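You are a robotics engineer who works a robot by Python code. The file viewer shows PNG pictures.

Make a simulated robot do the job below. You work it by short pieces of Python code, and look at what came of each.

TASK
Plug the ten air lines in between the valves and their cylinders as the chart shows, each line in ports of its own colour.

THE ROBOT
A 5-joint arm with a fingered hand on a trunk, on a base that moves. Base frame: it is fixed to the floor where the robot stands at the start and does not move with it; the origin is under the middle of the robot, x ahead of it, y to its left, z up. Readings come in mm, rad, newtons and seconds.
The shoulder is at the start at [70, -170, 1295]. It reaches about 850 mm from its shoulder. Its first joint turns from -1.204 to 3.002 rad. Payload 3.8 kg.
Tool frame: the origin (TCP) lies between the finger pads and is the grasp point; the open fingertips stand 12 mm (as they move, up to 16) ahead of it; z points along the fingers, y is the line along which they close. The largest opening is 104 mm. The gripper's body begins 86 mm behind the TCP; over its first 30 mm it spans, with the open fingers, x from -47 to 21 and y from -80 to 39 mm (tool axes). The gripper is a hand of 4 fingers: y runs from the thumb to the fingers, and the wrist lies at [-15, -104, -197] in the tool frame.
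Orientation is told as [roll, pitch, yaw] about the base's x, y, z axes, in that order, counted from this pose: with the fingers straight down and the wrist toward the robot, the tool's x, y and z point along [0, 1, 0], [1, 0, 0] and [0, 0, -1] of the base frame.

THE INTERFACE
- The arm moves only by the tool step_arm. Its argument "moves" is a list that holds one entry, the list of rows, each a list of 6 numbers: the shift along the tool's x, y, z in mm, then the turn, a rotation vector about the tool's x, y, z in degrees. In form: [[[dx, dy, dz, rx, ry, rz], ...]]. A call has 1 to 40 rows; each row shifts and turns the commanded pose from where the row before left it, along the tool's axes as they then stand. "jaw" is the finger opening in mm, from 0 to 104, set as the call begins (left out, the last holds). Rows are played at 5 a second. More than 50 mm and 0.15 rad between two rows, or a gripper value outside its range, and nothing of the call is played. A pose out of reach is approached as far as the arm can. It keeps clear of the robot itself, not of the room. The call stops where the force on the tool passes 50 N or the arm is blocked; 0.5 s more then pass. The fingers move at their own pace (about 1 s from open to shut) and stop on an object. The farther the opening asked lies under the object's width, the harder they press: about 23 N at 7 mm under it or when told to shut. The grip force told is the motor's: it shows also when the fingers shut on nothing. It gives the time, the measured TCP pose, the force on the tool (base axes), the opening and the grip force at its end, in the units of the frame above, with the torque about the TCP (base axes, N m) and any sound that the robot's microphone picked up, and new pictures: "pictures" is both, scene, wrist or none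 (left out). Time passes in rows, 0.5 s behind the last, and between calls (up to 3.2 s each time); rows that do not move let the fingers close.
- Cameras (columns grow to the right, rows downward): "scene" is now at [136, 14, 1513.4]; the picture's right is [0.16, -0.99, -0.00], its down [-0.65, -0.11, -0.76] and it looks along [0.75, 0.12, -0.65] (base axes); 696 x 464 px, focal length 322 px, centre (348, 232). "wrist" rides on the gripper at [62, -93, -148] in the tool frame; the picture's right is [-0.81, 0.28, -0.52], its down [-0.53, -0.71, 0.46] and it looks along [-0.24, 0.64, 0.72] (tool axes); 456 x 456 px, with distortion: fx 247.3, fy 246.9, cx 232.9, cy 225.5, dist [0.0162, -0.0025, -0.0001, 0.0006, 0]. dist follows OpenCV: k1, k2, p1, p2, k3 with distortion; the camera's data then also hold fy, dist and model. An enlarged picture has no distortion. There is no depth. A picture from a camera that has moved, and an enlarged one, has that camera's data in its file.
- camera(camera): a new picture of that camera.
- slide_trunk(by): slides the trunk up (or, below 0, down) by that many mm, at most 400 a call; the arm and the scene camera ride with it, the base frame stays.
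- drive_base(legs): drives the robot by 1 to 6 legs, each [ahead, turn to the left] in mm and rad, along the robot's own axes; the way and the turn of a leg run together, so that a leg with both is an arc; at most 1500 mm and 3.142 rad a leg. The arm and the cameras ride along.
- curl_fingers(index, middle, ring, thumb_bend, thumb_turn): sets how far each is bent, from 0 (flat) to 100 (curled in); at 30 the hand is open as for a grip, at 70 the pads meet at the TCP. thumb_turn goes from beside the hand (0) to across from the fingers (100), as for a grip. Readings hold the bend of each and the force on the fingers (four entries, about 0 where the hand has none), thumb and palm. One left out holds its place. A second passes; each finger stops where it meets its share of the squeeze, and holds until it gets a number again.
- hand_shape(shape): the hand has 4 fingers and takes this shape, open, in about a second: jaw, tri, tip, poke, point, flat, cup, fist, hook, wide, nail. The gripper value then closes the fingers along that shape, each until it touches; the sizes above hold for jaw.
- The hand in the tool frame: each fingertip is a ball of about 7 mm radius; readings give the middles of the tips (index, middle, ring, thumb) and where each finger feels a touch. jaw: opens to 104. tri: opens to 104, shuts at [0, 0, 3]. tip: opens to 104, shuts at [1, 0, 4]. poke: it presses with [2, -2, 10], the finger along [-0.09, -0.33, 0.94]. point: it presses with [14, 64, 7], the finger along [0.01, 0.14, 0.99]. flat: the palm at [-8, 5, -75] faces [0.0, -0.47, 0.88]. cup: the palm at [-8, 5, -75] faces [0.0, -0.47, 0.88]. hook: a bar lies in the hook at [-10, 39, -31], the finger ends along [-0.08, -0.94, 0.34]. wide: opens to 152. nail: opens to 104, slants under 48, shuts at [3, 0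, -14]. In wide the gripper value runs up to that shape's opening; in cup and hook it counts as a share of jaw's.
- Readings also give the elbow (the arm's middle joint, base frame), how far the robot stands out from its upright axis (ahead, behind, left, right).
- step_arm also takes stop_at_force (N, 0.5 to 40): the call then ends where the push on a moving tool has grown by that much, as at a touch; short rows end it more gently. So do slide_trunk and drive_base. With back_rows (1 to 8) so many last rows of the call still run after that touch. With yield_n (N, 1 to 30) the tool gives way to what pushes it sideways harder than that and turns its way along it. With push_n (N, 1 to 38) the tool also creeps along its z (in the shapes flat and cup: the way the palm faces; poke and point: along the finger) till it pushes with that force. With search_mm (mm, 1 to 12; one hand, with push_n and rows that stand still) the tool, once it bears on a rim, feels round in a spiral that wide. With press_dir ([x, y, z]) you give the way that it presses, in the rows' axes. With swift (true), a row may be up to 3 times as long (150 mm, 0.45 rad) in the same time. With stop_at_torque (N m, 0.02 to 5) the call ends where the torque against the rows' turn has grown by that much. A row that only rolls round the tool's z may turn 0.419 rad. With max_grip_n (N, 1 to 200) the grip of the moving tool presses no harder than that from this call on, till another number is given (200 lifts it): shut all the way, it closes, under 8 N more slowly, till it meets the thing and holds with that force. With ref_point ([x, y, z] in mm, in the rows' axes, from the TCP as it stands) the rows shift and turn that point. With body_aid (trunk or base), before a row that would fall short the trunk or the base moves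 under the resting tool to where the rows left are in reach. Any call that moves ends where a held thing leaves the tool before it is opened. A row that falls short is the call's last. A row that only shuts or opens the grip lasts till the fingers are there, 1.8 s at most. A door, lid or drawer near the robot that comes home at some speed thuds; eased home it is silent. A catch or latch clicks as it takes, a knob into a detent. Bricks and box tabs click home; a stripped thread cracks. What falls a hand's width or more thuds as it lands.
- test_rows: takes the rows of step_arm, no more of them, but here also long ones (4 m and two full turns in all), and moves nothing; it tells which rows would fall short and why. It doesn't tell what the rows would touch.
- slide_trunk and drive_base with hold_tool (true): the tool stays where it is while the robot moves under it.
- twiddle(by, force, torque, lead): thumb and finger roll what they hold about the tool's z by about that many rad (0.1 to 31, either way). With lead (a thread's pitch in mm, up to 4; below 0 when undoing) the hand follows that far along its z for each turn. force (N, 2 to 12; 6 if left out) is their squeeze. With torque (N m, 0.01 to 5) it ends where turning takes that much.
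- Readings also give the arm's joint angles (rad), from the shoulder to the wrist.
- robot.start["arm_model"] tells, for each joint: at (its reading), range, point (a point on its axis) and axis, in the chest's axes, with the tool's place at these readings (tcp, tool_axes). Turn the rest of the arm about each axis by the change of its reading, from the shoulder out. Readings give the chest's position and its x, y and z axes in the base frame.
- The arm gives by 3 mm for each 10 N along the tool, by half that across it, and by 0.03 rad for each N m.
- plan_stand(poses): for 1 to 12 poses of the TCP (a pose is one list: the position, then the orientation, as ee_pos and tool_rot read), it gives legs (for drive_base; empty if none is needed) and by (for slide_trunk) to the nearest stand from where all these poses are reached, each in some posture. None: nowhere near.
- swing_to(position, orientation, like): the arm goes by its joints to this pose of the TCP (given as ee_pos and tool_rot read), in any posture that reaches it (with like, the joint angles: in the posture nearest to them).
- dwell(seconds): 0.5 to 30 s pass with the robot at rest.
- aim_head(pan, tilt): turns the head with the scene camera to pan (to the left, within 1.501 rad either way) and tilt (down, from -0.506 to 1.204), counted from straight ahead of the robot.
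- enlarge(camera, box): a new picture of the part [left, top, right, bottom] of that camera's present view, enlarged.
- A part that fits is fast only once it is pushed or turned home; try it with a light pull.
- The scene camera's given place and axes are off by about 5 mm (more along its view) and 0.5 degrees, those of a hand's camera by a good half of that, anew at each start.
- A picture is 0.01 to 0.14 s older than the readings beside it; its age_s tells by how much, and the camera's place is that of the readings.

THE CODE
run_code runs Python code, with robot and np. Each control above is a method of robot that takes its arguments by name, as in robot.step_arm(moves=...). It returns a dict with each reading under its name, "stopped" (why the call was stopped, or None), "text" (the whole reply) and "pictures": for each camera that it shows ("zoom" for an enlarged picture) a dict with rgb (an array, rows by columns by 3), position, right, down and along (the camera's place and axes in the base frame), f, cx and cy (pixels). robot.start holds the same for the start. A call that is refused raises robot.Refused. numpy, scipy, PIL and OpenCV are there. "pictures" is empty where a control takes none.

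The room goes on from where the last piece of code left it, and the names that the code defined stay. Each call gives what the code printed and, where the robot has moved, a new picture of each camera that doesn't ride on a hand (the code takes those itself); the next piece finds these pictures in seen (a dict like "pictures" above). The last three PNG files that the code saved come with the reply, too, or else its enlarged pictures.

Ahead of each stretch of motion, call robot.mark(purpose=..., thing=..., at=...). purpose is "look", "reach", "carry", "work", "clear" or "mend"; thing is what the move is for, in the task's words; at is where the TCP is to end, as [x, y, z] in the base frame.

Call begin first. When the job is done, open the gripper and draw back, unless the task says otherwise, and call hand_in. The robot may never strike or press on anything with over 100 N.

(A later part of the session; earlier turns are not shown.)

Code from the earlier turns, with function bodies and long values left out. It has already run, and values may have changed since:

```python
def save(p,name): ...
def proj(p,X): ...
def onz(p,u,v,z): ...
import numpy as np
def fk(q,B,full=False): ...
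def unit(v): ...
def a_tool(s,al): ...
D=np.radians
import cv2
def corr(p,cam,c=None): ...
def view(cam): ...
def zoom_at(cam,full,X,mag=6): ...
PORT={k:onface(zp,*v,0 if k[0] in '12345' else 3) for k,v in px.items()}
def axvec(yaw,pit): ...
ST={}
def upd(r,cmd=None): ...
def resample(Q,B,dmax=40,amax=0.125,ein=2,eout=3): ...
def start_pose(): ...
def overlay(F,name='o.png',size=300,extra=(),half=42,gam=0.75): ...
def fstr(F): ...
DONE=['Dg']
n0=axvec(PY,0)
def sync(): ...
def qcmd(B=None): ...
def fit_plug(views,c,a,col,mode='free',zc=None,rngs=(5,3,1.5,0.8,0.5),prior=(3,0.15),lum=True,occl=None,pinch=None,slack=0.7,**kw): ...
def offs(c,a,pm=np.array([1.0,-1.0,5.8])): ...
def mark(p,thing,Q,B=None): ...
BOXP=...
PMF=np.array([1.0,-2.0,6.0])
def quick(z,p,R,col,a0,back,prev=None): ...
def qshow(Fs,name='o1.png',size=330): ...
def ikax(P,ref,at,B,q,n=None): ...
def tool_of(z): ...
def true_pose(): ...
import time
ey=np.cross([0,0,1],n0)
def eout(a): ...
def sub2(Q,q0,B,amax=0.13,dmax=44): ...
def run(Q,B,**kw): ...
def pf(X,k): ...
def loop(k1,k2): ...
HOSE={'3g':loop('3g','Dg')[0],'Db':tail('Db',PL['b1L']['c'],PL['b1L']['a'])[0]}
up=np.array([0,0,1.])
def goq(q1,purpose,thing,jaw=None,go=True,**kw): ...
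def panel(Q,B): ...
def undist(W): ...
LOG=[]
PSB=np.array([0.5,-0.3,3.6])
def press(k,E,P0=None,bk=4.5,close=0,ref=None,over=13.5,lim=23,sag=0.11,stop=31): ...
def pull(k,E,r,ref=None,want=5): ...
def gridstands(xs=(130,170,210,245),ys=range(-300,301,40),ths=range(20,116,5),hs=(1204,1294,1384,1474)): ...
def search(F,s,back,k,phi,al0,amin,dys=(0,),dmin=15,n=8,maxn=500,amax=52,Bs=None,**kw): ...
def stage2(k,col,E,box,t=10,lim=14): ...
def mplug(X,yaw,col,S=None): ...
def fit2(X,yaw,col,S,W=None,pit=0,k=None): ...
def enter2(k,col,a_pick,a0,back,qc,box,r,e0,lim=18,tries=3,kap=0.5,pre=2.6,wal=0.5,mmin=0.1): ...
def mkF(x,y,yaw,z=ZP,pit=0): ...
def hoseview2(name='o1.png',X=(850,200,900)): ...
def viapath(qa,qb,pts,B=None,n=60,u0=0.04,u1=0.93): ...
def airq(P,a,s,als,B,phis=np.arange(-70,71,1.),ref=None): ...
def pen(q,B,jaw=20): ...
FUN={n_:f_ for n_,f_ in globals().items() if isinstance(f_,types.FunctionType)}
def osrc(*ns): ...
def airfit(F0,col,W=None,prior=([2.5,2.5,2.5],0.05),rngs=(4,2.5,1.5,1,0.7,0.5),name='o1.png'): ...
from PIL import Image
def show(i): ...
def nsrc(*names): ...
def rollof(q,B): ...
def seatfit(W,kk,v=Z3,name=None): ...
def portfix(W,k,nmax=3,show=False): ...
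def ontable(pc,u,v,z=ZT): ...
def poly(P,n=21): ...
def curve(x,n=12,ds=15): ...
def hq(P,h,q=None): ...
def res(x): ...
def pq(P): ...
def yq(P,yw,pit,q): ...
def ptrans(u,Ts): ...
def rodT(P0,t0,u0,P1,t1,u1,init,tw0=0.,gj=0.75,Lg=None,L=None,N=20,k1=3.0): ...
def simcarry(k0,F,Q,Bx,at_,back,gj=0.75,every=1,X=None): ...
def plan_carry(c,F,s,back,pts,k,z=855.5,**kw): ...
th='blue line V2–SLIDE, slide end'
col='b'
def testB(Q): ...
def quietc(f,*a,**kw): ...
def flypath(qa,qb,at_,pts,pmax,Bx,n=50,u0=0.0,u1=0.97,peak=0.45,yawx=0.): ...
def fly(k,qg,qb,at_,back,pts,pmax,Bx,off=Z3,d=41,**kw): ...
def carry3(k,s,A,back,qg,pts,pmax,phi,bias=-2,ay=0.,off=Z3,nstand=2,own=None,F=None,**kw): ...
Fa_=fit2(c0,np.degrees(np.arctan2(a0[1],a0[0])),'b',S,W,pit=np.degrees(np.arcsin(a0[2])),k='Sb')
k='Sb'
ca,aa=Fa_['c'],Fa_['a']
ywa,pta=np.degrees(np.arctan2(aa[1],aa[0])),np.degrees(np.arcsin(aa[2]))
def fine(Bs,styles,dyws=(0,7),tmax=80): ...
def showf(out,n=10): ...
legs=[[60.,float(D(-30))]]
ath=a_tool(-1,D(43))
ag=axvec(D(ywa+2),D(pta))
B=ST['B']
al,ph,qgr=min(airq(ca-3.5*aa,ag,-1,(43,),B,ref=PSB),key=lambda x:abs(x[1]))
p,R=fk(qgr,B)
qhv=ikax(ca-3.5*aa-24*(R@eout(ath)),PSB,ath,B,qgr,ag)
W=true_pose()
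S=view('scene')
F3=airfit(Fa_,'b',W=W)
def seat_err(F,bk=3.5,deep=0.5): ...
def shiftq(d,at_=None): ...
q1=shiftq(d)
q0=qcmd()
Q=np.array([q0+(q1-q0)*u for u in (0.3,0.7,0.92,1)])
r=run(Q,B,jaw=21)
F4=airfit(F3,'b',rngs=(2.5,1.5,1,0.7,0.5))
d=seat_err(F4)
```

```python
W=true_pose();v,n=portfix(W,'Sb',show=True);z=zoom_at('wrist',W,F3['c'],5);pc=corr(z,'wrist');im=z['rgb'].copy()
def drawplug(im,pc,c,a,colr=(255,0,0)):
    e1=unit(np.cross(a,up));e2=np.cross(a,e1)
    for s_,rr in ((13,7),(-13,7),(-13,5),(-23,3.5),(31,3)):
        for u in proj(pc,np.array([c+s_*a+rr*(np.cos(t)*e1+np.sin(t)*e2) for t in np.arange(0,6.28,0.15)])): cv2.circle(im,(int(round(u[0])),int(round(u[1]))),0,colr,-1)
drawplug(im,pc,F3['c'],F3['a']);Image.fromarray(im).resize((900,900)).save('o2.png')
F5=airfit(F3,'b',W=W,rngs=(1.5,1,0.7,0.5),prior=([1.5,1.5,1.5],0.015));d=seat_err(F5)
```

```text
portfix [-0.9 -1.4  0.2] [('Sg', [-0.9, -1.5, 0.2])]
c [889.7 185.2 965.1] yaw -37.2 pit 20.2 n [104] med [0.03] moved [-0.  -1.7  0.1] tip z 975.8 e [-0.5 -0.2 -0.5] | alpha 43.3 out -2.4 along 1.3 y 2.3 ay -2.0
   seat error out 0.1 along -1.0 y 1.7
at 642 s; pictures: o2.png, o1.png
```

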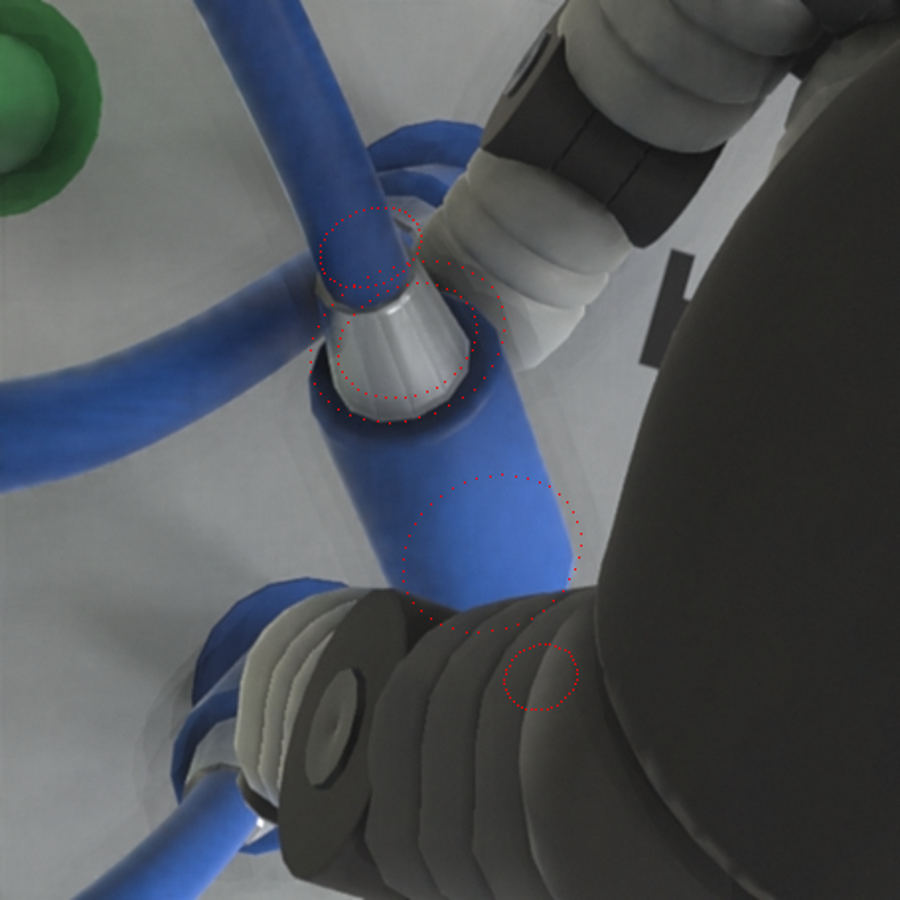

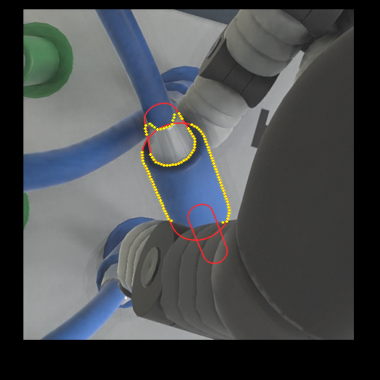

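```python
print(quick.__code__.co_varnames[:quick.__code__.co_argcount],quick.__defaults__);osrc('quick','offs')
qg=shiftq(d);A=43.3;back=2.3;s=-1;e=np.array([0,1.6,-0.7]);HOSE['2b']=poly([(914,154,954),(870,150,946),(815,138,925),(760,150,900),(738,205,893),(765,243,905),(820,232,935),(872,199,957)])
Qc,at=carry3(k,s,A,back,qg,[(892,178,1003)],0,-51,bias=0,ay=-0.035,off=-e-2*up,own='2b',F=F5,nstand=3,u1=0.9)
print([pf(fk(q,B)[0]+fk(q,B)[1]@(PSB+34.5*at),k).round().tolist() for q in Qc[2:]])
```

```text
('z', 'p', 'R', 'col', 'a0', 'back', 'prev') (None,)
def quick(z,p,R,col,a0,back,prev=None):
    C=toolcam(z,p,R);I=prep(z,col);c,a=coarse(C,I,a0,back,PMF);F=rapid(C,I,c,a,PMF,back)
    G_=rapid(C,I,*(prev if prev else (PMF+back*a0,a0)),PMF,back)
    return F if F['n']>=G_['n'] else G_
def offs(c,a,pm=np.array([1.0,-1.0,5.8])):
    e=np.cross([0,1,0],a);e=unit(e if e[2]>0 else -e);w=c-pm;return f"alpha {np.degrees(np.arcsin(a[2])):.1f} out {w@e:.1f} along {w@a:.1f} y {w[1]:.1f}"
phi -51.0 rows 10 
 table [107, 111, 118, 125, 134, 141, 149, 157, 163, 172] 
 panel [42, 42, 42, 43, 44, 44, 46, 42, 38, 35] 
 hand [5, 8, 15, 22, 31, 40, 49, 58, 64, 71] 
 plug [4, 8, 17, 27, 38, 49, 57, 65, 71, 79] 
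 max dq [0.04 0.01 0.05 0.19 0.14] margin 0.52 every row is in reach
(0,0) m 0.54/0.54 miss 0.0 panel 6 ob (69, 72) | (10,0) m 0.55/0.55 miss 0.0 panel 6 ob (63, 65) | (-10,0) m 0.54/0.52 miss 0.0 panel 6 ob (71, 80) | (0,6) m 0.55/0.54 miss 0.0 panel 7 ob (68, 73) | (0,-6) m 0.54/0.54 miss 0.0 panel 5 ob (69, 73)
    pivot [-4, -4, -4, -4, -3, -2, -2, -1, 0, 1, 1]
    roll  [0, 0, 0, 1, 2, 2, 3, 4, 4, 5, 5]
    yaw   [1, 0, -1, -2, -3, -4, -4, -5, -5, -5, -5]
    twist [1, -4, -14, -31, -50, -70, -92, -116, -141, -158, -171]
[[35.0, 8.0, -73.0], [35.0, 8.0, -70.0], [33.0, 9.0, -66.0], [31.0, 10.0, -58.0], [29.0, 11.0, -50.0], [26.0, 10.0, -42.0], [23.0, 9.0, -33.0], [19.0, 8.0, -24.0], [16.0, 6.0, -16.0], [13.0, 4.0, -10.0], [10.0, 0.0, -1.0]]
at 642 s; pictures: scene
```

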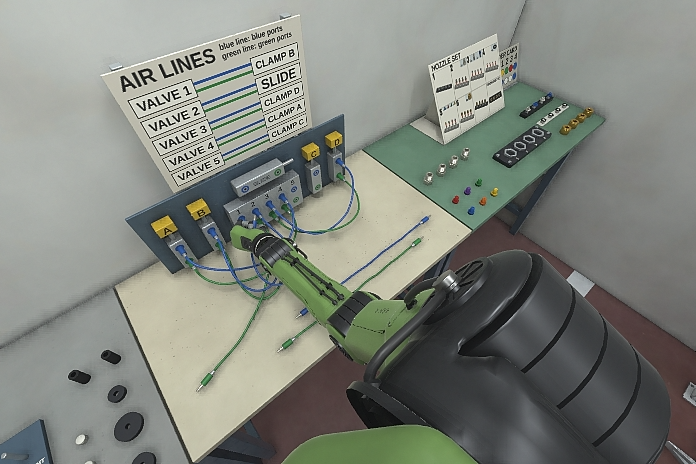

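```python
PMF0=PMF.copy();PMF=PSB-0.5*eout(ath);back=3.4
Qc,at=quietc(carry3,k,s,A,2.3,qg,[(892,178,1003)],0,-51,bias=0,ay=-0.035,off=-e-1.5*up-1.9*ey,nstand=3,u1=0.9)
Qc[0]=(qcmd()+qg)/2;hb2=HOSE.pop('2b');Qc=np.r_[Qc,[Qc[-1]]]
mark('carry',th,Qc);LOG.clear();r=run(Qc,B,jaw=0,max_grip_n=16,pictures='wrist');E=None
print(r['finger forces'],r['fingertips'][0],r['fingertips'][3],'torque',r['torque'],r['contact_force'])
if not r['stopped']:
    robot.mark(purpose='work',thing='feed the plug into port '+k,at=(PORT[k]-(25+back)*n0).round().tolist());E=enter2(k,col,a_tool(s,D(A)),at,back,Qc[-1],BOXP,r,e,lim=16,kap=0.2)
    if E and E['inside']: r=stage2(k,col,E,BOXP,10.5,16)
if LOG: qshow(LOG[-4:],'o1.png')
save(view('wrist'),'w.png');PMF=PMF0.copy()
```

```text
t 645.2 F [-0.3 -0.5 -0.6] w 11.9 g 16.1 stop None heard None
[13.9, 0.0, 0.0, 0.0, 13.5, 0.0] [2.6, 11.6, 3.8] [1.6, -10.3, 2.5] torque [0.03, 0.06, -0.02] [-0.3, -0.5, -0.6]
  look n 69/71 ports 1 tip depth -11.8 off [-4.6  0.1] dir -6.0 1.5 | alpha 46.8 out 0.3 along -1.2 y -0.7 ay -7
   e [ 1.5  2.7 -0.4] drift 3.9 turn 2.9 tilt 3.9 tip now [14.8 -4.6 -0.2] rows 4
  t 646.9 F [-7.   1.4  0.6] w 12.4 g 16.0 stop None heard None
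  look n 70/76 ports 1 tip depth -2.8 off [-1.1 -0.8] dir -0.1 0.8 | alpha 44.8 out 2.4 along -3.7 y -0.9 ay -5
   along the view: depth -3.9 lat 1.1 shift -1.4
   e [ 1.5  2.7 -0.4] drift 3.9 turn 0.4 tilt 0.7 tip now [ 5.8 -1.4 -1.1] rows 3
  t 648.2 F [ 0.  -0.5 -0.6] w 11.1 g 14.0 stop None heard None
  look n 0/0 ports 1 tip depth 9.4 off [ 5.7 -1.6] dir 2.6 -3.0 | alpha 45.3 out -2.4 along 2.2 y 0.7 ay -0
no fit
at 649 s; pictures: scene, o1.png, w.png
```

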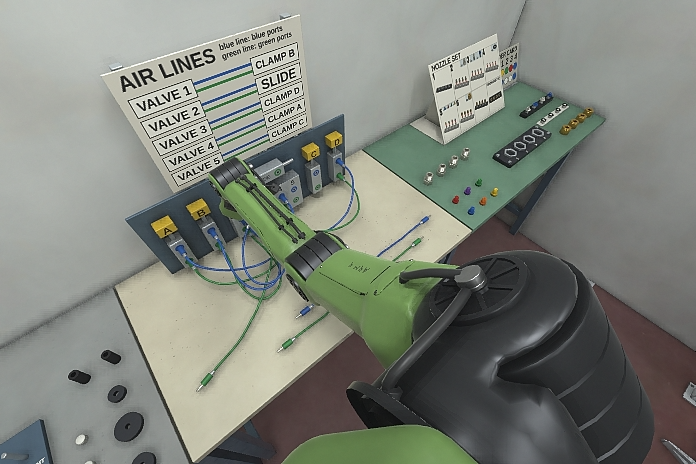

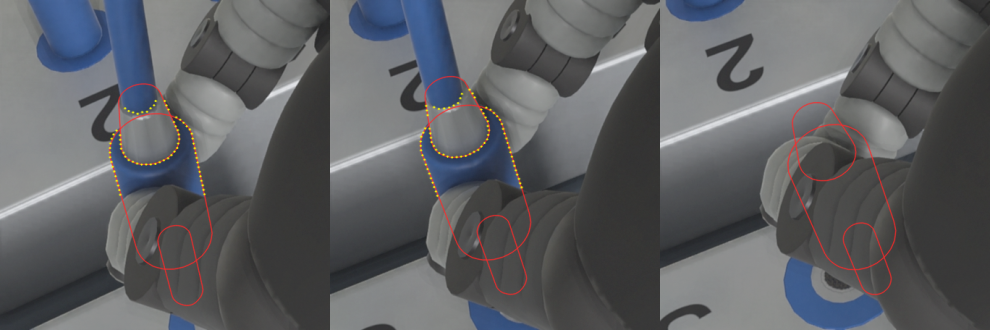

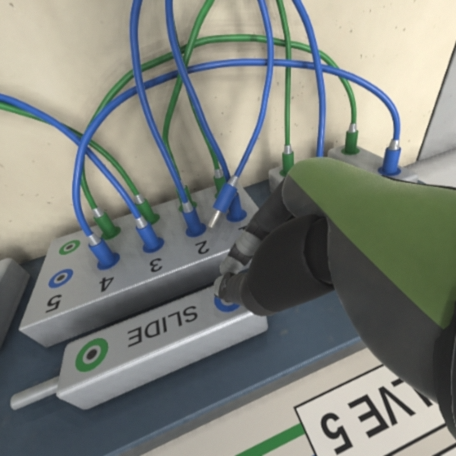

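```python
print(ST['r']['torque'],ST['r']['contact_force'],ST['r']['fingertips'])
r=robot.dwell(seconds=1.0);print(r['text'][:700]);upd(r);sync()
W=true_pose();U=undist(W);pU=corr(U,'wrist');save(U,'o2.png');print(portfix(W,'Sb',show=True))
z=zoom_at('wrist',W,PORT['Sb'],5);pc=corr(z,'wrist');im=z['rgb'].copy()
for rr in (11.3,6,3.3):
    for t in np.arange(0,6.28,0.2):
        u=proj(pc,(PORT['Sb']+rr*(np.cos(t)*ey+np.sin(t)*up))[None])[0];cv2.circle(im,(int(round(u[0])),int(round(u[1]))),1,(255,0,0),-1)
Image.fromarray(im).resize((700,700)).save('o1.png')
```

```text
[0.02, 0.0, -0.03] [0.0, -0.5, -0.6] [[2.1, 4.3, 0.7], [-8.0, -2.0, -58.2], [-25.0, -4.6, -65.6], [6.5, -4.4, 0.1]]
clock: 649.8
ee_pos: [923.3, 163.6, 1051.2]
tool_rot: [-0.702, 0.941, 1.748]
contact_force: [0.3, -0.3, -0.3]
mean force: [0.04, 0.07, 0.03]
torque: [0.0, 0.01, 0.04]
gripper_width: 0.0
grasp_force: 16.0
shape: tip
bend: [70.0, 99.0, 100.0, 70.0, 100.0]
finger forces: [0.0, 0.0, 0.0, 0.1, 0.0, 0.1]
fingertips: [[1.9, 4.5, 3.6], [-8.9, -3.0, -55.5], [-25.1, -5.4, -64.8], [0.0, -4.9, 2.2]]
joint angles: [0.724, 0.143, 0.0, 0.909, 0.0, -1.084, -2.147]
elbow: [513.4, 186.4, 1242.0]
trunk travel left (down, up): [-926.0, 14.0]
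robot x, y, heading: [164.5, 342.1, 0.179]
stands out: [730.0, 272.0, 309.0, 331.0]
chest position: [164.0, 344.1, 1472.9]
chest axes: [[0.9836, 0.1801, 0.0], [-0.1801, 0.9
   sync: meas-cmd [ 0.4 -0.9 -0.3] [ 1. -1. -4.]
   portfix [-0.8 -1.5 -0.1] [('Sg', [-0.9, -1.6, -0.1])]
(array([-0.834, -1.451, -0.099]), 1)
at 650 s; pictures: scene, o2.png, o1.png
```

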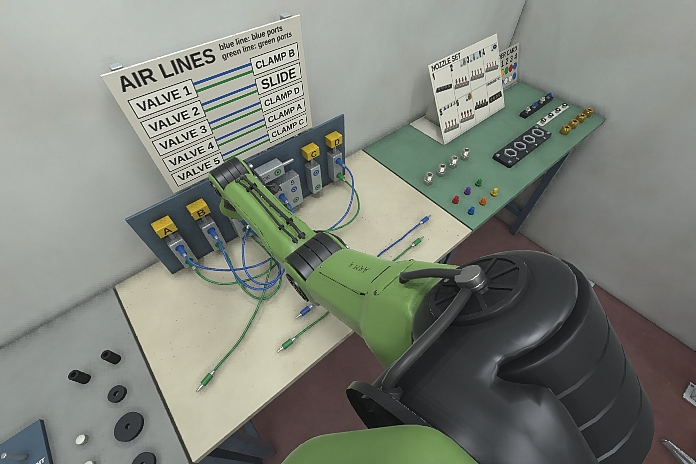

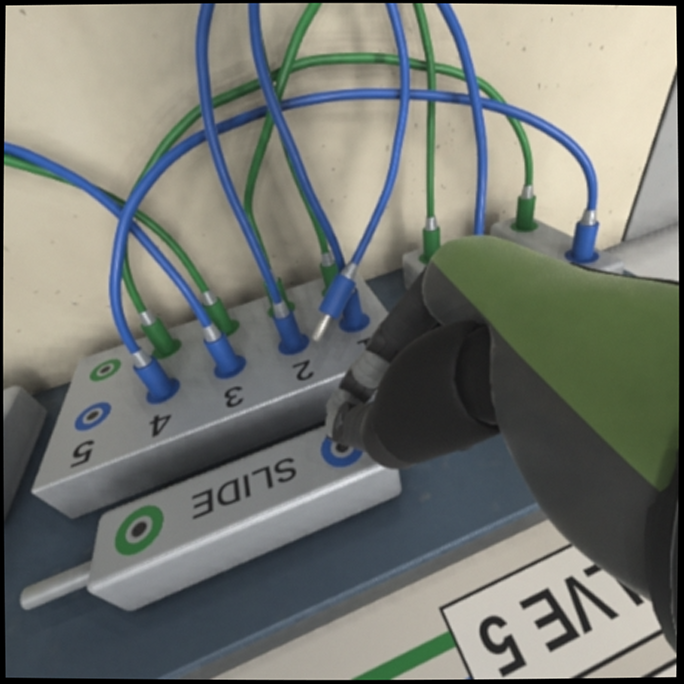

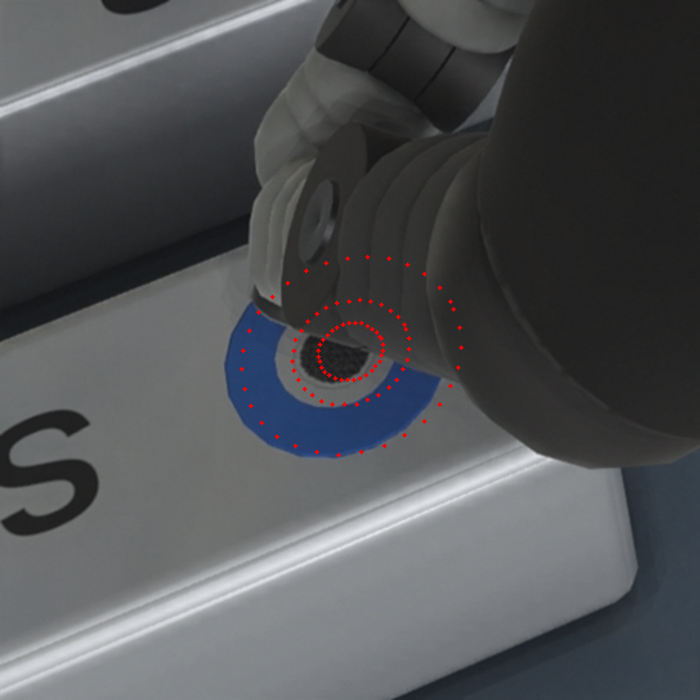

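```python
B=ST['B'];S=view('scene');c0=onz(pU,337,297,966);print(c0.round(1));save(zoom_at('scene',S,c0,5),'o2.png')
z=zoom_at('wrist',W,c0,4.5);v,n=portfix(W,'Sb');z['position']=np.array(z['position'])-v
Fa_=fit_plug([('wrist',z)],c0,axvec(D(-35),D(20)),'b',rngs=(5,3,2,1.5,1,0.7,0.5),prior=([4,4,3],0.2));print(fstr(Fa_));overlay(Fa_,'o1.png',350)
ca,aa=Fa_['c'],Fa_['a'];ywa,pta=np.degrees(np.arctan2(aa[1],aa[0])),np.degrees(np.arcsin(aa[2]))
for al_ in (38,41,44):
  for dyw in (0,3):
    for al,ph,q in airq(ca-2*aa,axvec(D(ywa+dyw),D(pta)),-1,(al_,),B,ref=PSB-2*eout(ath)): print(al,dyw,ph,q.round(2),pen(q,B,20),panel([q],B).round())
```

```text
[914.  188.1 966. ]
c [913.5 189.4 967.6] yaw -46.4 pit 19.7 n [114] med [0.05]
38 0 18.0 [ 0.5   0.13  0.64  0.2  -0.88] {'1b': 8, 'pl': 0} [16.]
38 3 11.0 [ 0.5   0.12  0.71  0.04 -0.96] {'1b': 10, 'pl': -1} [16.]
41 0 22.0 [ 0.54  0.13  0.49  0.39 -0.88] {'1b': 7, 'pl': 1} [16.]
41 3 14.0 [ 0.5   0.12  0.63  0.19 -0.96] {'1b': 9, 'pl': 0} [16.]
44 3 18.0 [ 0.54  0.12  0.5   0.37 -0.96] {'1b': 8, 'pl': 0} [16.]
at 650 s; pictures: o2.png, o1.png
```

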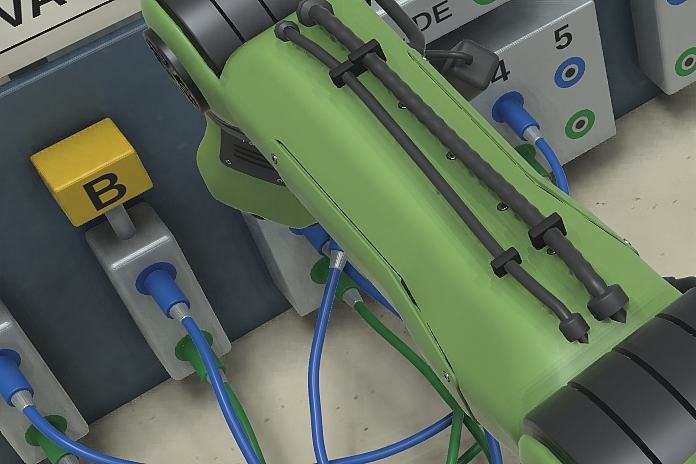

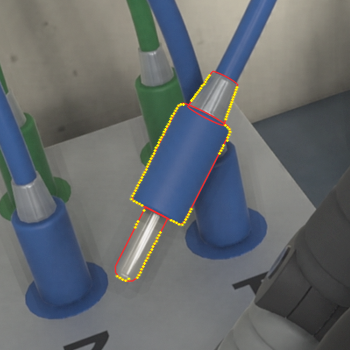

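```python
ath=a_tool(-1,D(41));ag=axvec(D(ywa+4),D(pta));HOSE['2b']=poly([(914,154,954),(870,150,946),(815,138,925),(765,152,900),(748,210,895),(785,248,910),(845,238,940),(898,205,960)])
al,ph,qgr=min(airq(ca-2.5*aa,ag,-1,(41,),B,ref=PSB),key=lambda x:abs(x[1]));p,R=fk(qgr,B);e=np.array([0,1.6,-0.6]);qhv=ikax(ca-2.5*aa-22*(R@eout(ath))-e,PSB,ath,B,qgr,ag);print(ph,qhv.round(2))
q0=qcmd();Q=sub2(resample(viapath(q0,qhv,[(905,168,1040),(900,185,1010)],u0=0.05,u1=0.95),B,amax=0.14,dmax=30,ein=2,eout=2),q0,B,amax=0.148,dmax=49)
print(len(Q),panel(Q,B).round(),[pen(q,B,21) for q in Q[-3:]],testB(Q))
robot.mark(purpose='mend',thing='fallen blue plug of line V2–SLIDE',at=fk(qhv,B)[0].round().tolist());r=run(Q,B,jaw=21)
if r['stopped'] and 'left the tool' in r['stopped']: sync();r=run(sub2(Q,qcmd(),B,amax=0.148,dmax=49),B,jaw=21)
W=true_pose();v,n=portfix(W,'Sb',show=True);F3=airfit(Fa_,'b',W=W);save(undist(W),'o2.png')
```

```text
12.0 [ 0.4   0.13  0.9  -0.   -0.96]
13 [19. 25. 30. 34. 35. 36. 36. 37. 34. 31. 28. 27. 25.] [{}, {}, {}] every row is in reach
  t 652.8 F [0.2 0.2 0.1] w 20.3 g 0.1 stop None heard None
   portfix [-0.3 -0.6 -0.6] [('Sg', [-0.3, -0.7, -0.7])]
c [909.4 189.6 966.7] yaw -47.4 pit 20.9 n [122] med [0.04] moved [-4.1  0.1 -0.9] tip z 977.7 e [ 1.   1.1 -0.7] | alpha 38.8 out 18.6 along -3.4 y -2.5 ay -4.2
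at 653 s; pictures: scene, o1.png, o2.png
```

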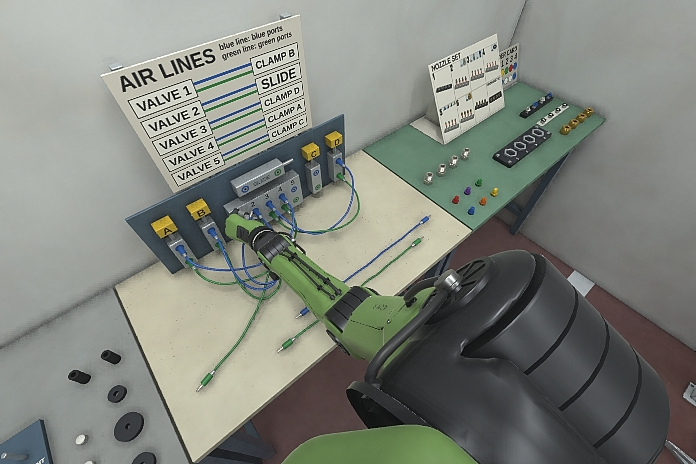

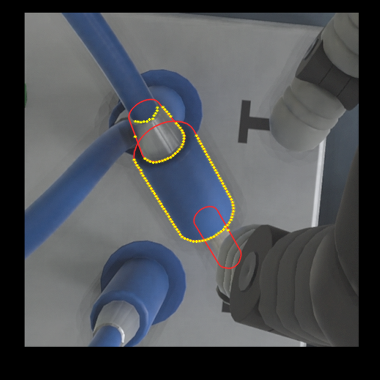

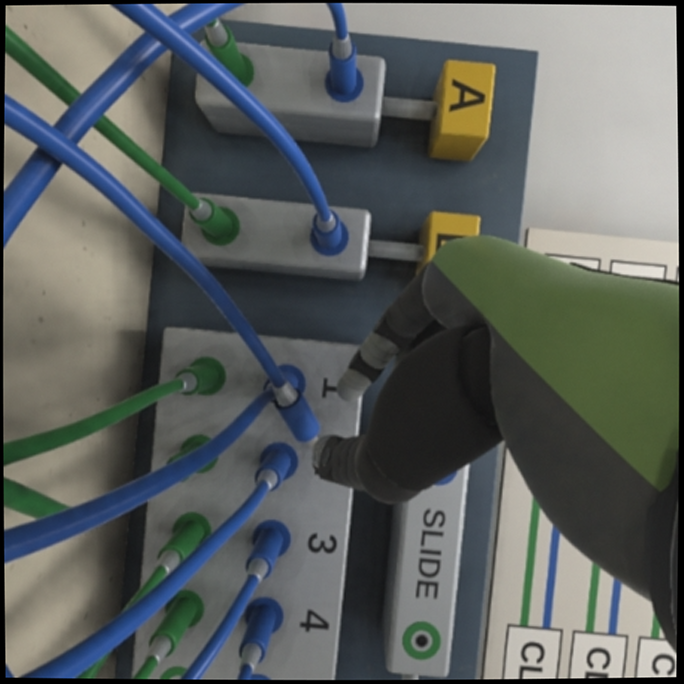

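```python
o1_=np.array(corr(z,'wrist')['position']);d1=unit(Fa_['c']-o1_)
o2_=np.array(corr(W,'wrist')['position'])-v;c2=F3['c']-v;d2=unit(c2-o2_)
t=np.linalg.lstsq(np.c_[d1,-d2],o2_-o1_,rcond=None)[0];X1,X2=o1_+t[0]*d1,o2_+t[1]*d2
print('angle',np.degrees(np.arccos(d1@d2)).round(),X1.round(1),X2.round(1),'shift1',(t[0]-np.linalg.norm(Fa_['c']-o1_)).round(1),'shift2',(t[1]-np.linalg.norm(c2-o2_)).round(1))
S=view('scene');F6=fit2(c2,F3['yaw'],'b',S,W,pit=20.9,k='Sb');print((F6['c']-c2)@d2)
print('cam in tool',ST['R'].T@(o2_+v-ST['p']))
```

```text
angle 54.0 [914.  189.6 966.9] [914.  189.5 966.8] shift1 0.9 shift2 4.4
c [912.5 190.2 970.4] yaw -48.4 pit 21.5 n [20, 131] med [0.38, 0.1]
2.4001305024468893
cam in tool [  59.847  -85.76  -142.72 ]
at 653 s; pictures: o1.png
```

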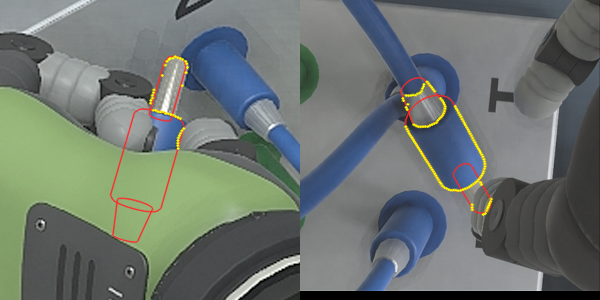

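```python
Xt=(X1+X2)/2;at_w=F3['a'].copy()
def trueseat(F,W,Xt,k='Sb',bk=3.0,deep=1.2):
    v,n=portfix(W,k);o_=np.array(corr(W,'wrist')['position']);d_=unit(F['c']-o_);sh=(Xt+v-F['c'])@d_;c=F['c']+sh*d_
    G_=dict(F);G_['c']=c;G_['ct']=ST['R'].T@(c-ST['p']);print('   shift %.1f miss %.1f'%(sh,np.linalg.norm(c-v-Xt)),end='');return G_,seat_err(G_,bk,deep)
G3,d=trueseat(F3,W,Xt)
ath=unit(a_tool(-1,D(40))+[0,-0.06,0]);p,R=start_pose();Ptar=p+R@G3['ct']-3.0*at_w
q1=ikax(Ptar,PSB-1.2*eout(ath),ath,B,qcmd(),at_w);q0=qcmd();print(q1.round(2),rollof(q1,B),pen(q1,B,20),panel([q1],B))
qm=ikax(Ptar,PSB+9*eout(ath),ath,B,q1,at_w);Q=np.array([(q0+qm)/2,qm,(qm+2*q1)/3,q1])
robot.mark(purpose='mend',thing=th,at=fk(q1,B)[0].round().tolist());r=run(Q,B,stop_at_force=5)
W=true_pose();F4=airfit(dict(c=Xt-2.5*d2,a=at_w),'b',W=W,rngs=(3,2,1.5,1,0.7,0.5),prior=([2,2,2],0.015));G4,d=trueseat(F4,W,Xt);print(r['fingertips'],r['finger forces'])
```

```text
shift 4.4 miss 0.0   seat error out 24.1 along -2.3 y -1.2
[ 0.5   0.13  0.61  0.24 -0.96] 18.8 {'1b': 9, 'pl': 0} [17.782]
  t 654.4 F [ 0.5 -0.6  0.6] w 20.3 g 0.1 stop None heard None
c [911.3 189.4 966. ] yaw -47.0 pit 21.1 n [96] med [0.04] moved [-0.2 -0.6 -1.2] tip z 977.1 e [ 0.8  2.2 -1.1] | alpha 40.0 out -4.3 along 1.1 y -1.1 ay -3.2
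   shift 2.4 miss 0.4   seat error out -0.1 along 1.0 y -0.4
[[0.6, 17.7, 4.1], [-9.0, -4.2, -47.4], [-25.3, -6.9, -55.3], [0.6, -19.7, 3.4]] [0.0, 0.0, 0.0, 0.1, 0.0, 0.0]
at 654 s; pictures: scene, o1.png
```

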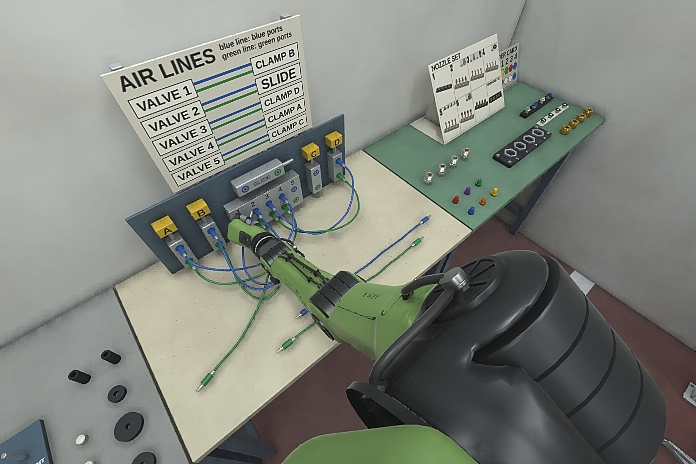

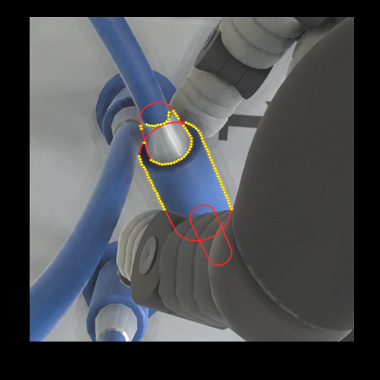

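```python
YFIX={'w':0.0}
def look(k,col,a0,back,box,prev=None,W=None):
    z=robot.enlarge(camera='wrist',box=box)['pictures']['zoom'];p,R=tool_of(z)
    G_=quick(z,p,R,col,a0,back,prev);n=0;sh=0
    if YFIX['w']:
        o_=R.T@(np.array(corr(z,'wrist')['position'])-p);d_=unit(G_['c']-o_);ft=np.array(ST['r']['fingertips']);mid=(ft[0]+ft[3])/2;a_=G_['a']
        cp=G_['c']-((G_['c']-mid)@a_)*a_;dy_=d_[1]-(d_@a_)*a_[1];sh=np.clip(YFIX['w']*(mid[1]-cp[1])/dy_+(1-YFIX['w'])*3.0,0.5,5.5);G_['c0']=G_['c'];G_['c']=G_['c']+sh*d_
    if W is not None: p,R=tool_of(W);v,n=portfix(W,k,nmax=2);p=p-v
    G_.update(z=z,p=p,R=R,cw=p+R@G_['c'],aw=R@G_['a'],nport=n)
    t=G_['cw']+31*G_['aw']-PORT[k];G_['dep']=t@n0;G_['lat']=np.array([t@ey,t[2]]);G_['tilt']=np.degrees(np.arccos(min(1,G_['aw']@n0)))
    print(f"  look n {G_['n']}/{G_['ntot']} ports {n} sh {sh:.1f} tip depth {G_['dep']:.1f} off {G_['lat'].round(1)} dir {np.degrees(G_['aw']@ey):.1f} {np.degrees(G_['aw'][2]):.1f} |",offs(G_['c'],G_['a']),'ay %.0f'%np.degrees(G_['a'][1]));return G_
FUN['look']=look
qg=qcmd();A=40.0;e=np.array([1.0,2.2,-0.6])
Qc,at=carry3(k,s,A,2.3,qg,[(897,181,1000)],0,-51,bias=2,ay=-0.09,off=-e-2.0*up-2.6*ey,own='2b',F=G4,nstand=3,u0=0.05,u1=0.9)
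print([pf(fk(q,B)[0]+fk(q,B)[1]@(PSB-1.3*eout(at)+35*at),k).round().tolist() for q in Qc[2:]])
```

```text
phi -51.0 rows 13 
 table [95, 107, 116, 122, 126, 129, 134, 140, 147, 154, 160, 164, 173] 
 panel [17, 17, 18, 20, 24, 30, 36, 41, 45, 45, 42, 39, 35] 
 hand [5, 7, 9, 13, 17, 22, 28, 36, 45, 53, 60, 64, 71] 
 plug [3, 6, 10, 16, 23, 29, 36, 45, 53, 60, 67, 71, 79] 
 max dq [0.03 0.01 0.09 0.2  0.14] margin 0.52 every row is in reach
(0,0) m 0.54/0.54 miss 0.0 panel 6 ob (70, 74) | (10,0) m 0.55/0.55 miss 0.0 panel 6 ob (65, 67) | (-10,0) m 0.54/0.32 miss 0.0 panel 6 ob (71, 81) | (0,6) m 0.54/0.54 miss 0.0 panel 7 ob (69, 73) | (0,-6) m 0.54/0.54 miss 0.0 panel 4 ob (70, 75)
    pivot [-4, -4, -4, -4, -5, -4, -4, -4, -3, -2, -1, 0, 0, 1]
    roll  [0, 0, 0, 0, 1, 1, 2, 2, 3, 4, 4, 5, 5, 6]
    yaw   [2, 2, 1, 1, -1, -2, -3, -3, -4, -5, -5, -5, -5, -5]
    twist [9, 5, -1, -12, -26, -41, -58, -76, -96, -116, -138, -160, -176, -189]
[[17.0, 4.0, -71.0], [16.0, 4.0, -66.0], [15.0, 4.0, -64.0], [14.0, 5.0, -60.0], [14.0, 6.0, -55.0], [16.0, 7.0, -51.0], [18.0, 8.0, -46.0], [21.0, 8.0, -41.0], [23.0, 8.0, -34.0], [22.0, 7.0, -27.0], [19.0, 5.0, -20.0], [16.0, 4.0, -13.0], [14.0, 3.0, -9.0], [11.0, -2.0, 0.0]]
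at 654 s; pictures: scene
```

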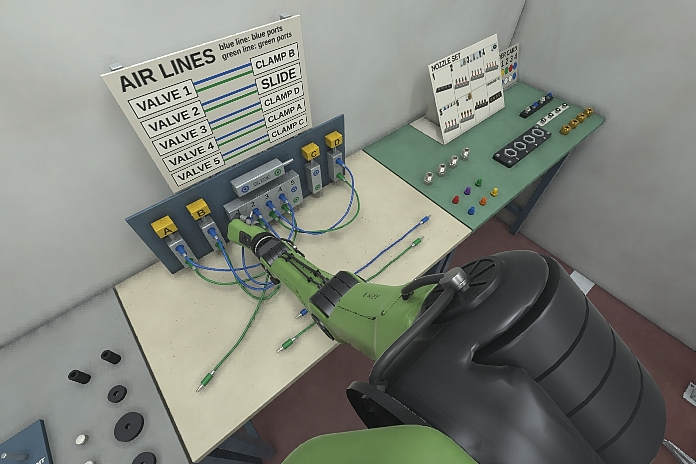

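```python
PMF=PSB-2.0*eout(ath)+np.array([0,-0.9,0]);back=1.7;YFIX['w']=0.7;hb2=HOSE.pop('2b')
mark('carry',th,Qc);LOG.clear();r=run(Qc,B,jaw=8,max_grip_n=12,pictures='wrist');E=None
print(r['finger forces'],r['fingertips'][0],r['fingertips'][3],'torque',r['torque'],r['contact_force'])
if not r['stopped']:
    robot.mark(purpose='work',thing='feed the plug into port '+k,at=(PORT[k]-(25+back)*n0).round().tolist());E=enter2(k,col,a_tool(s,D(A)),at,back,Qc[-1],BOXP,r,e,lim=13,kap=0.2)
    if E and E['inside']: r=stage2(k,col,E,BOXP,10.5,14)
if LOG: qshow(LOG[-4:],'o1.png')
save(view('wrist'),'w.png');PMF=PMF0.copy()
```

```text
t 658.4 F [0.1 0.1 0.5] w 11.4 g 4.6 stop None heard None
[4.6, 0.1, 0.0, 0.0, 4.4, 0.1] [1.1, 11.2, 4.3] [0.7, -14.4, 3.0] torque [0.02, 0.0, -0.02] [0.1, 0.1, 0.5]
  look n 68/74 ports 1 sh 1.9 tip depth -10.3 off [-1.6  1. ] dir -1.0 3.8 | alpha 39.8 out -3.5 along 2.3 y -0.9 ay -9
   e [ 1.   1.7 -2. ] drift 0.4 turn 1.5 tilt 2.6 tip now [13.2 -1.6  0.7] rows 3
  t 659.6 F [ 0.   0.2 -1.1] w 11.3 g 5.0 stop None heard None
  look n 72/75 ports 1 sh 1.7 tip depth 5.4 off [ 0.2 -0.9] dir -1.0 -2.8 | alpha 43.5 out -4.6 along 2.1 y -0.5 ay -5
   along the view: depth 4.2 lat 0.1 shift -1.6
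  t 661.0 F [-3.   0.5 -1.3] w 10.6 g 11.6 stop None heard None
  look n 67/74 ports 1 sh 1.9 tip depth 7.0 off [0.7 0. ] dir -0.7 -0.3 | alpha 41.7 out -4.4 along 1.7 y 0.3 ay -7
   pinch [27.1 -1.5 -0.8] [10.8, 0.1, 0.1, 0.1, 10.0, 0.0] axial 3.0 side(left,up) 0.7 -1.3 | moment at hole (left,up) -27 -39 | as side force on the tool 1.2 -0.8
at 661 s; pictures: scene, o1.png, w.png
```

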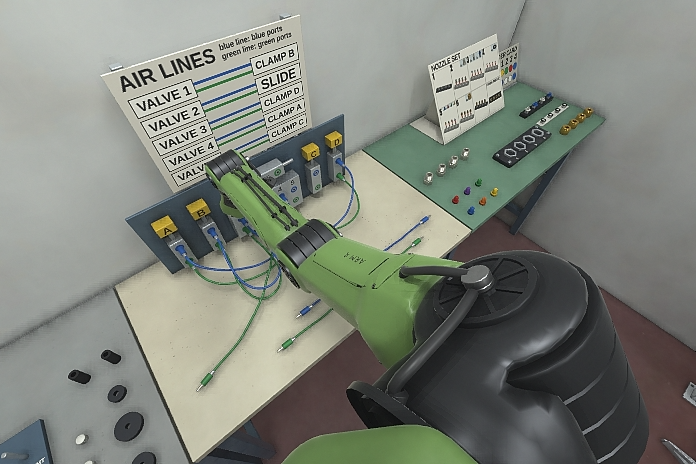

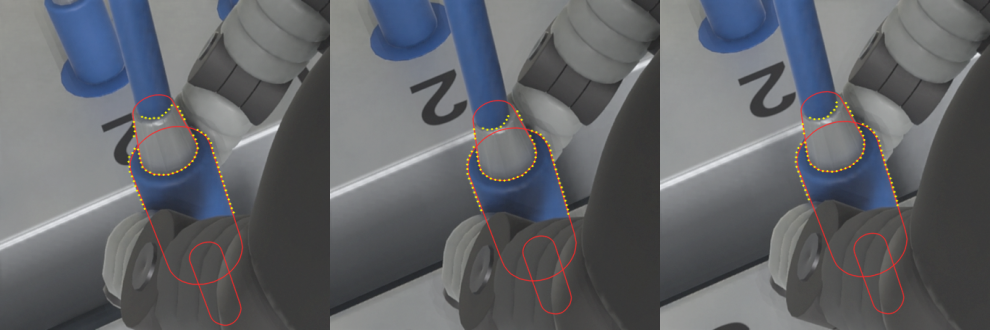

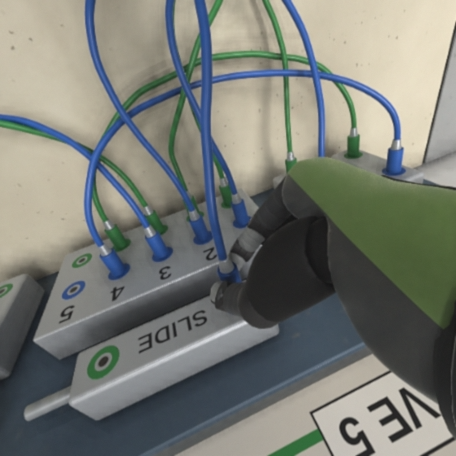

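```python
print(E['bk'],E['Pp'],E['o'],E['av']);E['o']=E['o']+0.4*ey-0.4*up
r=press(k,E,None,bk=E['bk'],close=1,ref=E['Pp'],sag=0.05,over=14)
if r.get('heard')=='snap': r=pull(k,E,r,ref=E['Pp'],want=6)
print(DONE);save(view('wrist'),'w.png')
```

```text
3.461342317289767 [-1.179 -1.227  1.471] [-1.042 -1.592  1.976] [-0.747 -0.112  0.655]
  t 663.0 F [-9.5 -1.4 -0.9] w 9.2 g 23.2 stop None heard snap
   pinch [15.  -1.7 -1.5] [21.5, 0.1, 0.1, 0.1, 21.3, 0.1] margin 0.54 axial 9.6 side(left,up) -0.8 -0.9 | moment at hole (left,up) -29 23 | as side force on the tool -1.1 -1.4
  t 664.1 F [ 4.  -2.3 -1.1] w 8.3 g 23.1 stop None heard None
['Dg', '3g', 'Db', 'Ag', '4g', '3b', '4b', 'Bg', 'Ab', '1g', '1b', 'Bb', '2g', '2b', 'Sb']
at 664 s; pictures: scene, w.png
```

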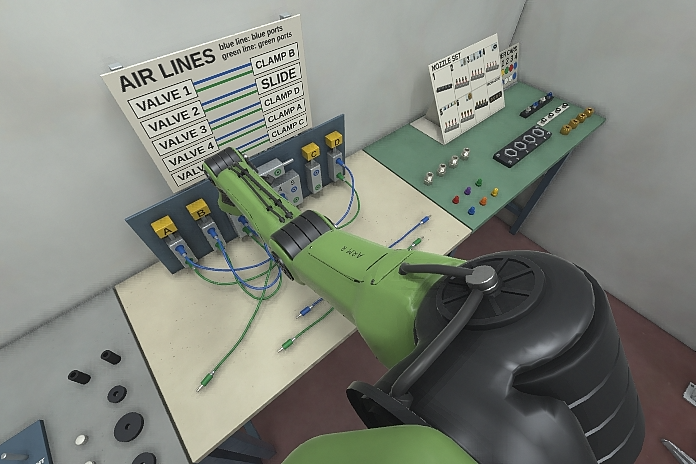

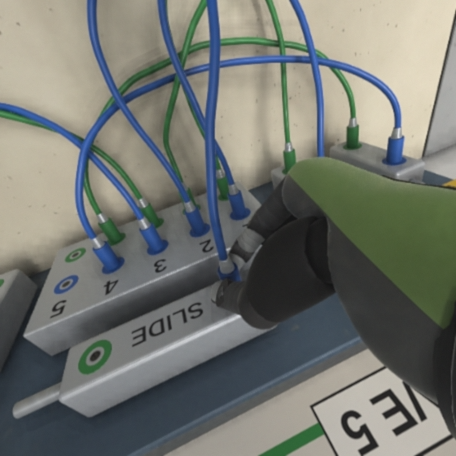

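```python
YFIX['w']=0.7;thB=th
Xl,tw,M,Fe=rodT(PORT['2b']-36*n0,-n0,up,PORT['Sb']-36*n0,n0,-up,loop('2b','Sb')[0],-np.pi);HOSE['2b']=Xl;print(np.degrees(tw),Xl[::4].round().tolist())
hoseview2(X=(830,160,960),name='o2.png');S=view('scene');Fg4L=mplug((630,468),111,'g',S)
t0=time.time();Bs=gridstands(xs=(50,110,170,230),ys=range(-420,661,60),ths=range(-40,181,10),hs=(1204,1294,1384,1474))
og_=search(Fg4L,-1,1.5,'Sg',(0,66),46,40,amax=54,Bs=Bs,dys=(0,-8),n=12,maxn=500,z=854.5);print(time.time()-t0)
```

```text
-253.2377074788781 [[914.0, 154.0, 954.0], [833.0, 129.0, 938.0], [757.0, 151.0, 922.0], [772.0, 206.0, 971.0], [837.0, 184.0, 1021.0], [914.0, 160.0, 1048.0]]
c [630.7 467.2 857.2] yaw 112.1 pit 1.5 n [151] med [0.06]
candidates 58 3
0 2.34 2 [110. 120.] 110 1294 al 42.2 dy -8 [-1.   1.2  0.8  1.4 -0.4] (90, 24) phi -27.0 [ 2.2  2.2  0.7 -1.4 -2.5] m 0.35 se 0.26 panel 9 (49, 50)
1 2.43 2 [ 50. 120.] 100 1204 al 43.4 dy -8 [-0.9  1.4  0.7  1.6 -0.2] (89, 22) phi -33.0 [ 1.8  1.9  0.3 -1.3 -2.4] m 0.31 se 0.35 panel 9 (38, 40)
2 2.65 2 [110. 120.] 120 1294 al 46.1 dy -8 [-0.9  1.   0.4  1.7 -0.4] (87, 18) phi -39.0 [ 2.1  2.4  0.6 -1.2 -2.6] m 0.18 se 0.32 panel 9 (34, 37)
5.483095169067383
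at 664 s; pictures: o2.png
```

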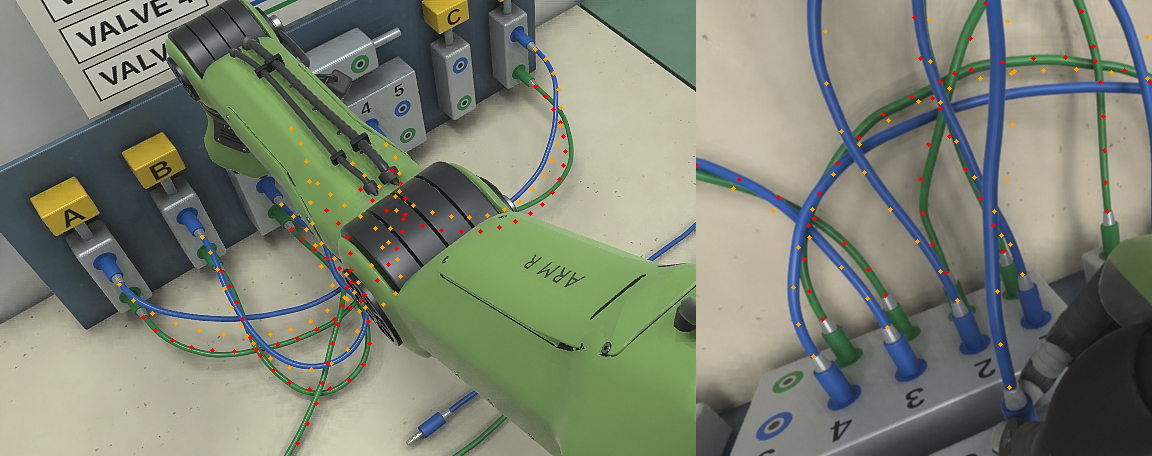

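```python
HOSE['2b']=rodT(PORT['2b']-36*n0,-n0,up,PORT['Sb']-36*n0,n0,axvec(D(90),D(-60)),Xl,-3.3)[0]
Fg5L=mplug((587,272),95,'g',S);Fb4L=mplug((637,190),90,'b',S);Fg5R=mplug((621,-209),-86,'g',S);Fb4R=mplug((676,-291),-85,'b',S)
Bs=gridstands(xs=(90,130,170,210,243),ys=range(-540,421,60),ths=range(-20,171,8),hs=(1204,1294,1384,1474))
print('5g pen');o5=search(Fg5L,-1,1.5,'5g',(20,30),47,41,amax=54,Bs=Bs,dys=(0,-6),n=6,maxn=300,z=854.5)
print('5b pen');o5b=search(Fb4L,-1,1.5,'5b',(20,30),47,41,amax=54,Bs=Bs,dys=(0,-6),n=6,maxn=300,z=854.5)
print('Sg pen, plug laid at right');oS=search(mkF(750,-30,-50),-1,1.5,'Sg',(-20,45),47,43,amax=52,Bs=Bs,dys=(0,),n=8,maxn=300,z=854.5)
```

```text
c [589.9 271.9 857.2] yaw 94.2 pit -0.8 n [140] med [0.09]
c [638.  189.1 857. ] yaw 92.9 pit -2.9 n [125] med [0.05]
c [ 624.  -208.9  857.5] yaw -86.1 pit 1.0 n [126] med [0.18]
c [ 673.1 -291.5  857.5] yaw -86.1 pit 0.9 n [143] med [0.14]
5g pen
candidates 142 1
5b pen
candidates 128 2
Sg pen, plug laid at right
candidates 401 1
0 1.33 3 [ 90. 180.] 36 1204 al 46.7 dy 0 [-0.7  1.6  2.  -1.   1. ] (163, 28) phi -14.0 [-0.8  2.2  1.1  0.5  0.8] m 0.33 se 0.20 panel 9 (53, 55)
1 1.48 3 [130. 300.] 20 1474 al 45.6 dy 0 [ 0.1  0.5  0.9 -0.1 -0.4] (163, 28) phi -62.0 [ 0.8  0.4  0.7 -0.9 -2.1] m 0.63 se 0.32 panel 9 (15, 15)
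2 1.60 3 [130. 300.] 12 1384 al 50.9 dy 0 [ 0.   0.5  1.3 -0.4 -0.6] (164, 31) phi -62.0 [ 0.8  0.3  0.9 -1.1 -2.3] m 0.67 se 0.26 panel 9 (21, 17)
3 1.63 3 [ 90. 120.] 36 1204 al 48.6 dy 0 [-0.2  1.   2.  -1.2  0.2] (163, 29) phi -20.0 [-0.9  2.4  1.1  0.4  0.9] m 0.19 se 0.21 panel 9 (53, 54)
4 1.66 3 [90. 60.] 44 1204 al 47.4 dy 0 [-0.3  1.   2.  -1.3  0.3] (163, 29) phi -5.0 [-0.7  2.2  1.2  0.3  0.9] m 0.39 se 0.25 panel 9 (56, 59)
5 1.67 3 [ 90. 240.] 20 1294 al 49.6 dy 0 [-0.   0.6  1.6 -0.7 -0.4] (164, 30) phi -59.0 [ 1.   0.3  0.9 -1.3 -2.2] m 0.61 se 0.27 panel 9 (20, 18)
6 1.69 3 [ 90. 240.] 28 1384 al 43.2 dy 0 [-0.1  0.7  1.3 -0.5 -0.1] (162, 26) phi -62.0 [ 0.9  0.5  0.8 -1.1 -2. ] m 0.72 se 0.30 panel 9 (13, 16)
7 1.71 3 [130. 120.] 36 1204 al 46.4 dy 0 [-0.4  1.1  2.1 -1.2  0.3] (163, 28) phi -8.0 [-0.7  2.2  1.3  0.3  0.9] m 0.34 se 0.24 panel 9 (55, 58)
at 664 s; pictures: 1876_zoom.png, 1877_zoom.png, 1878_zoom.png
```

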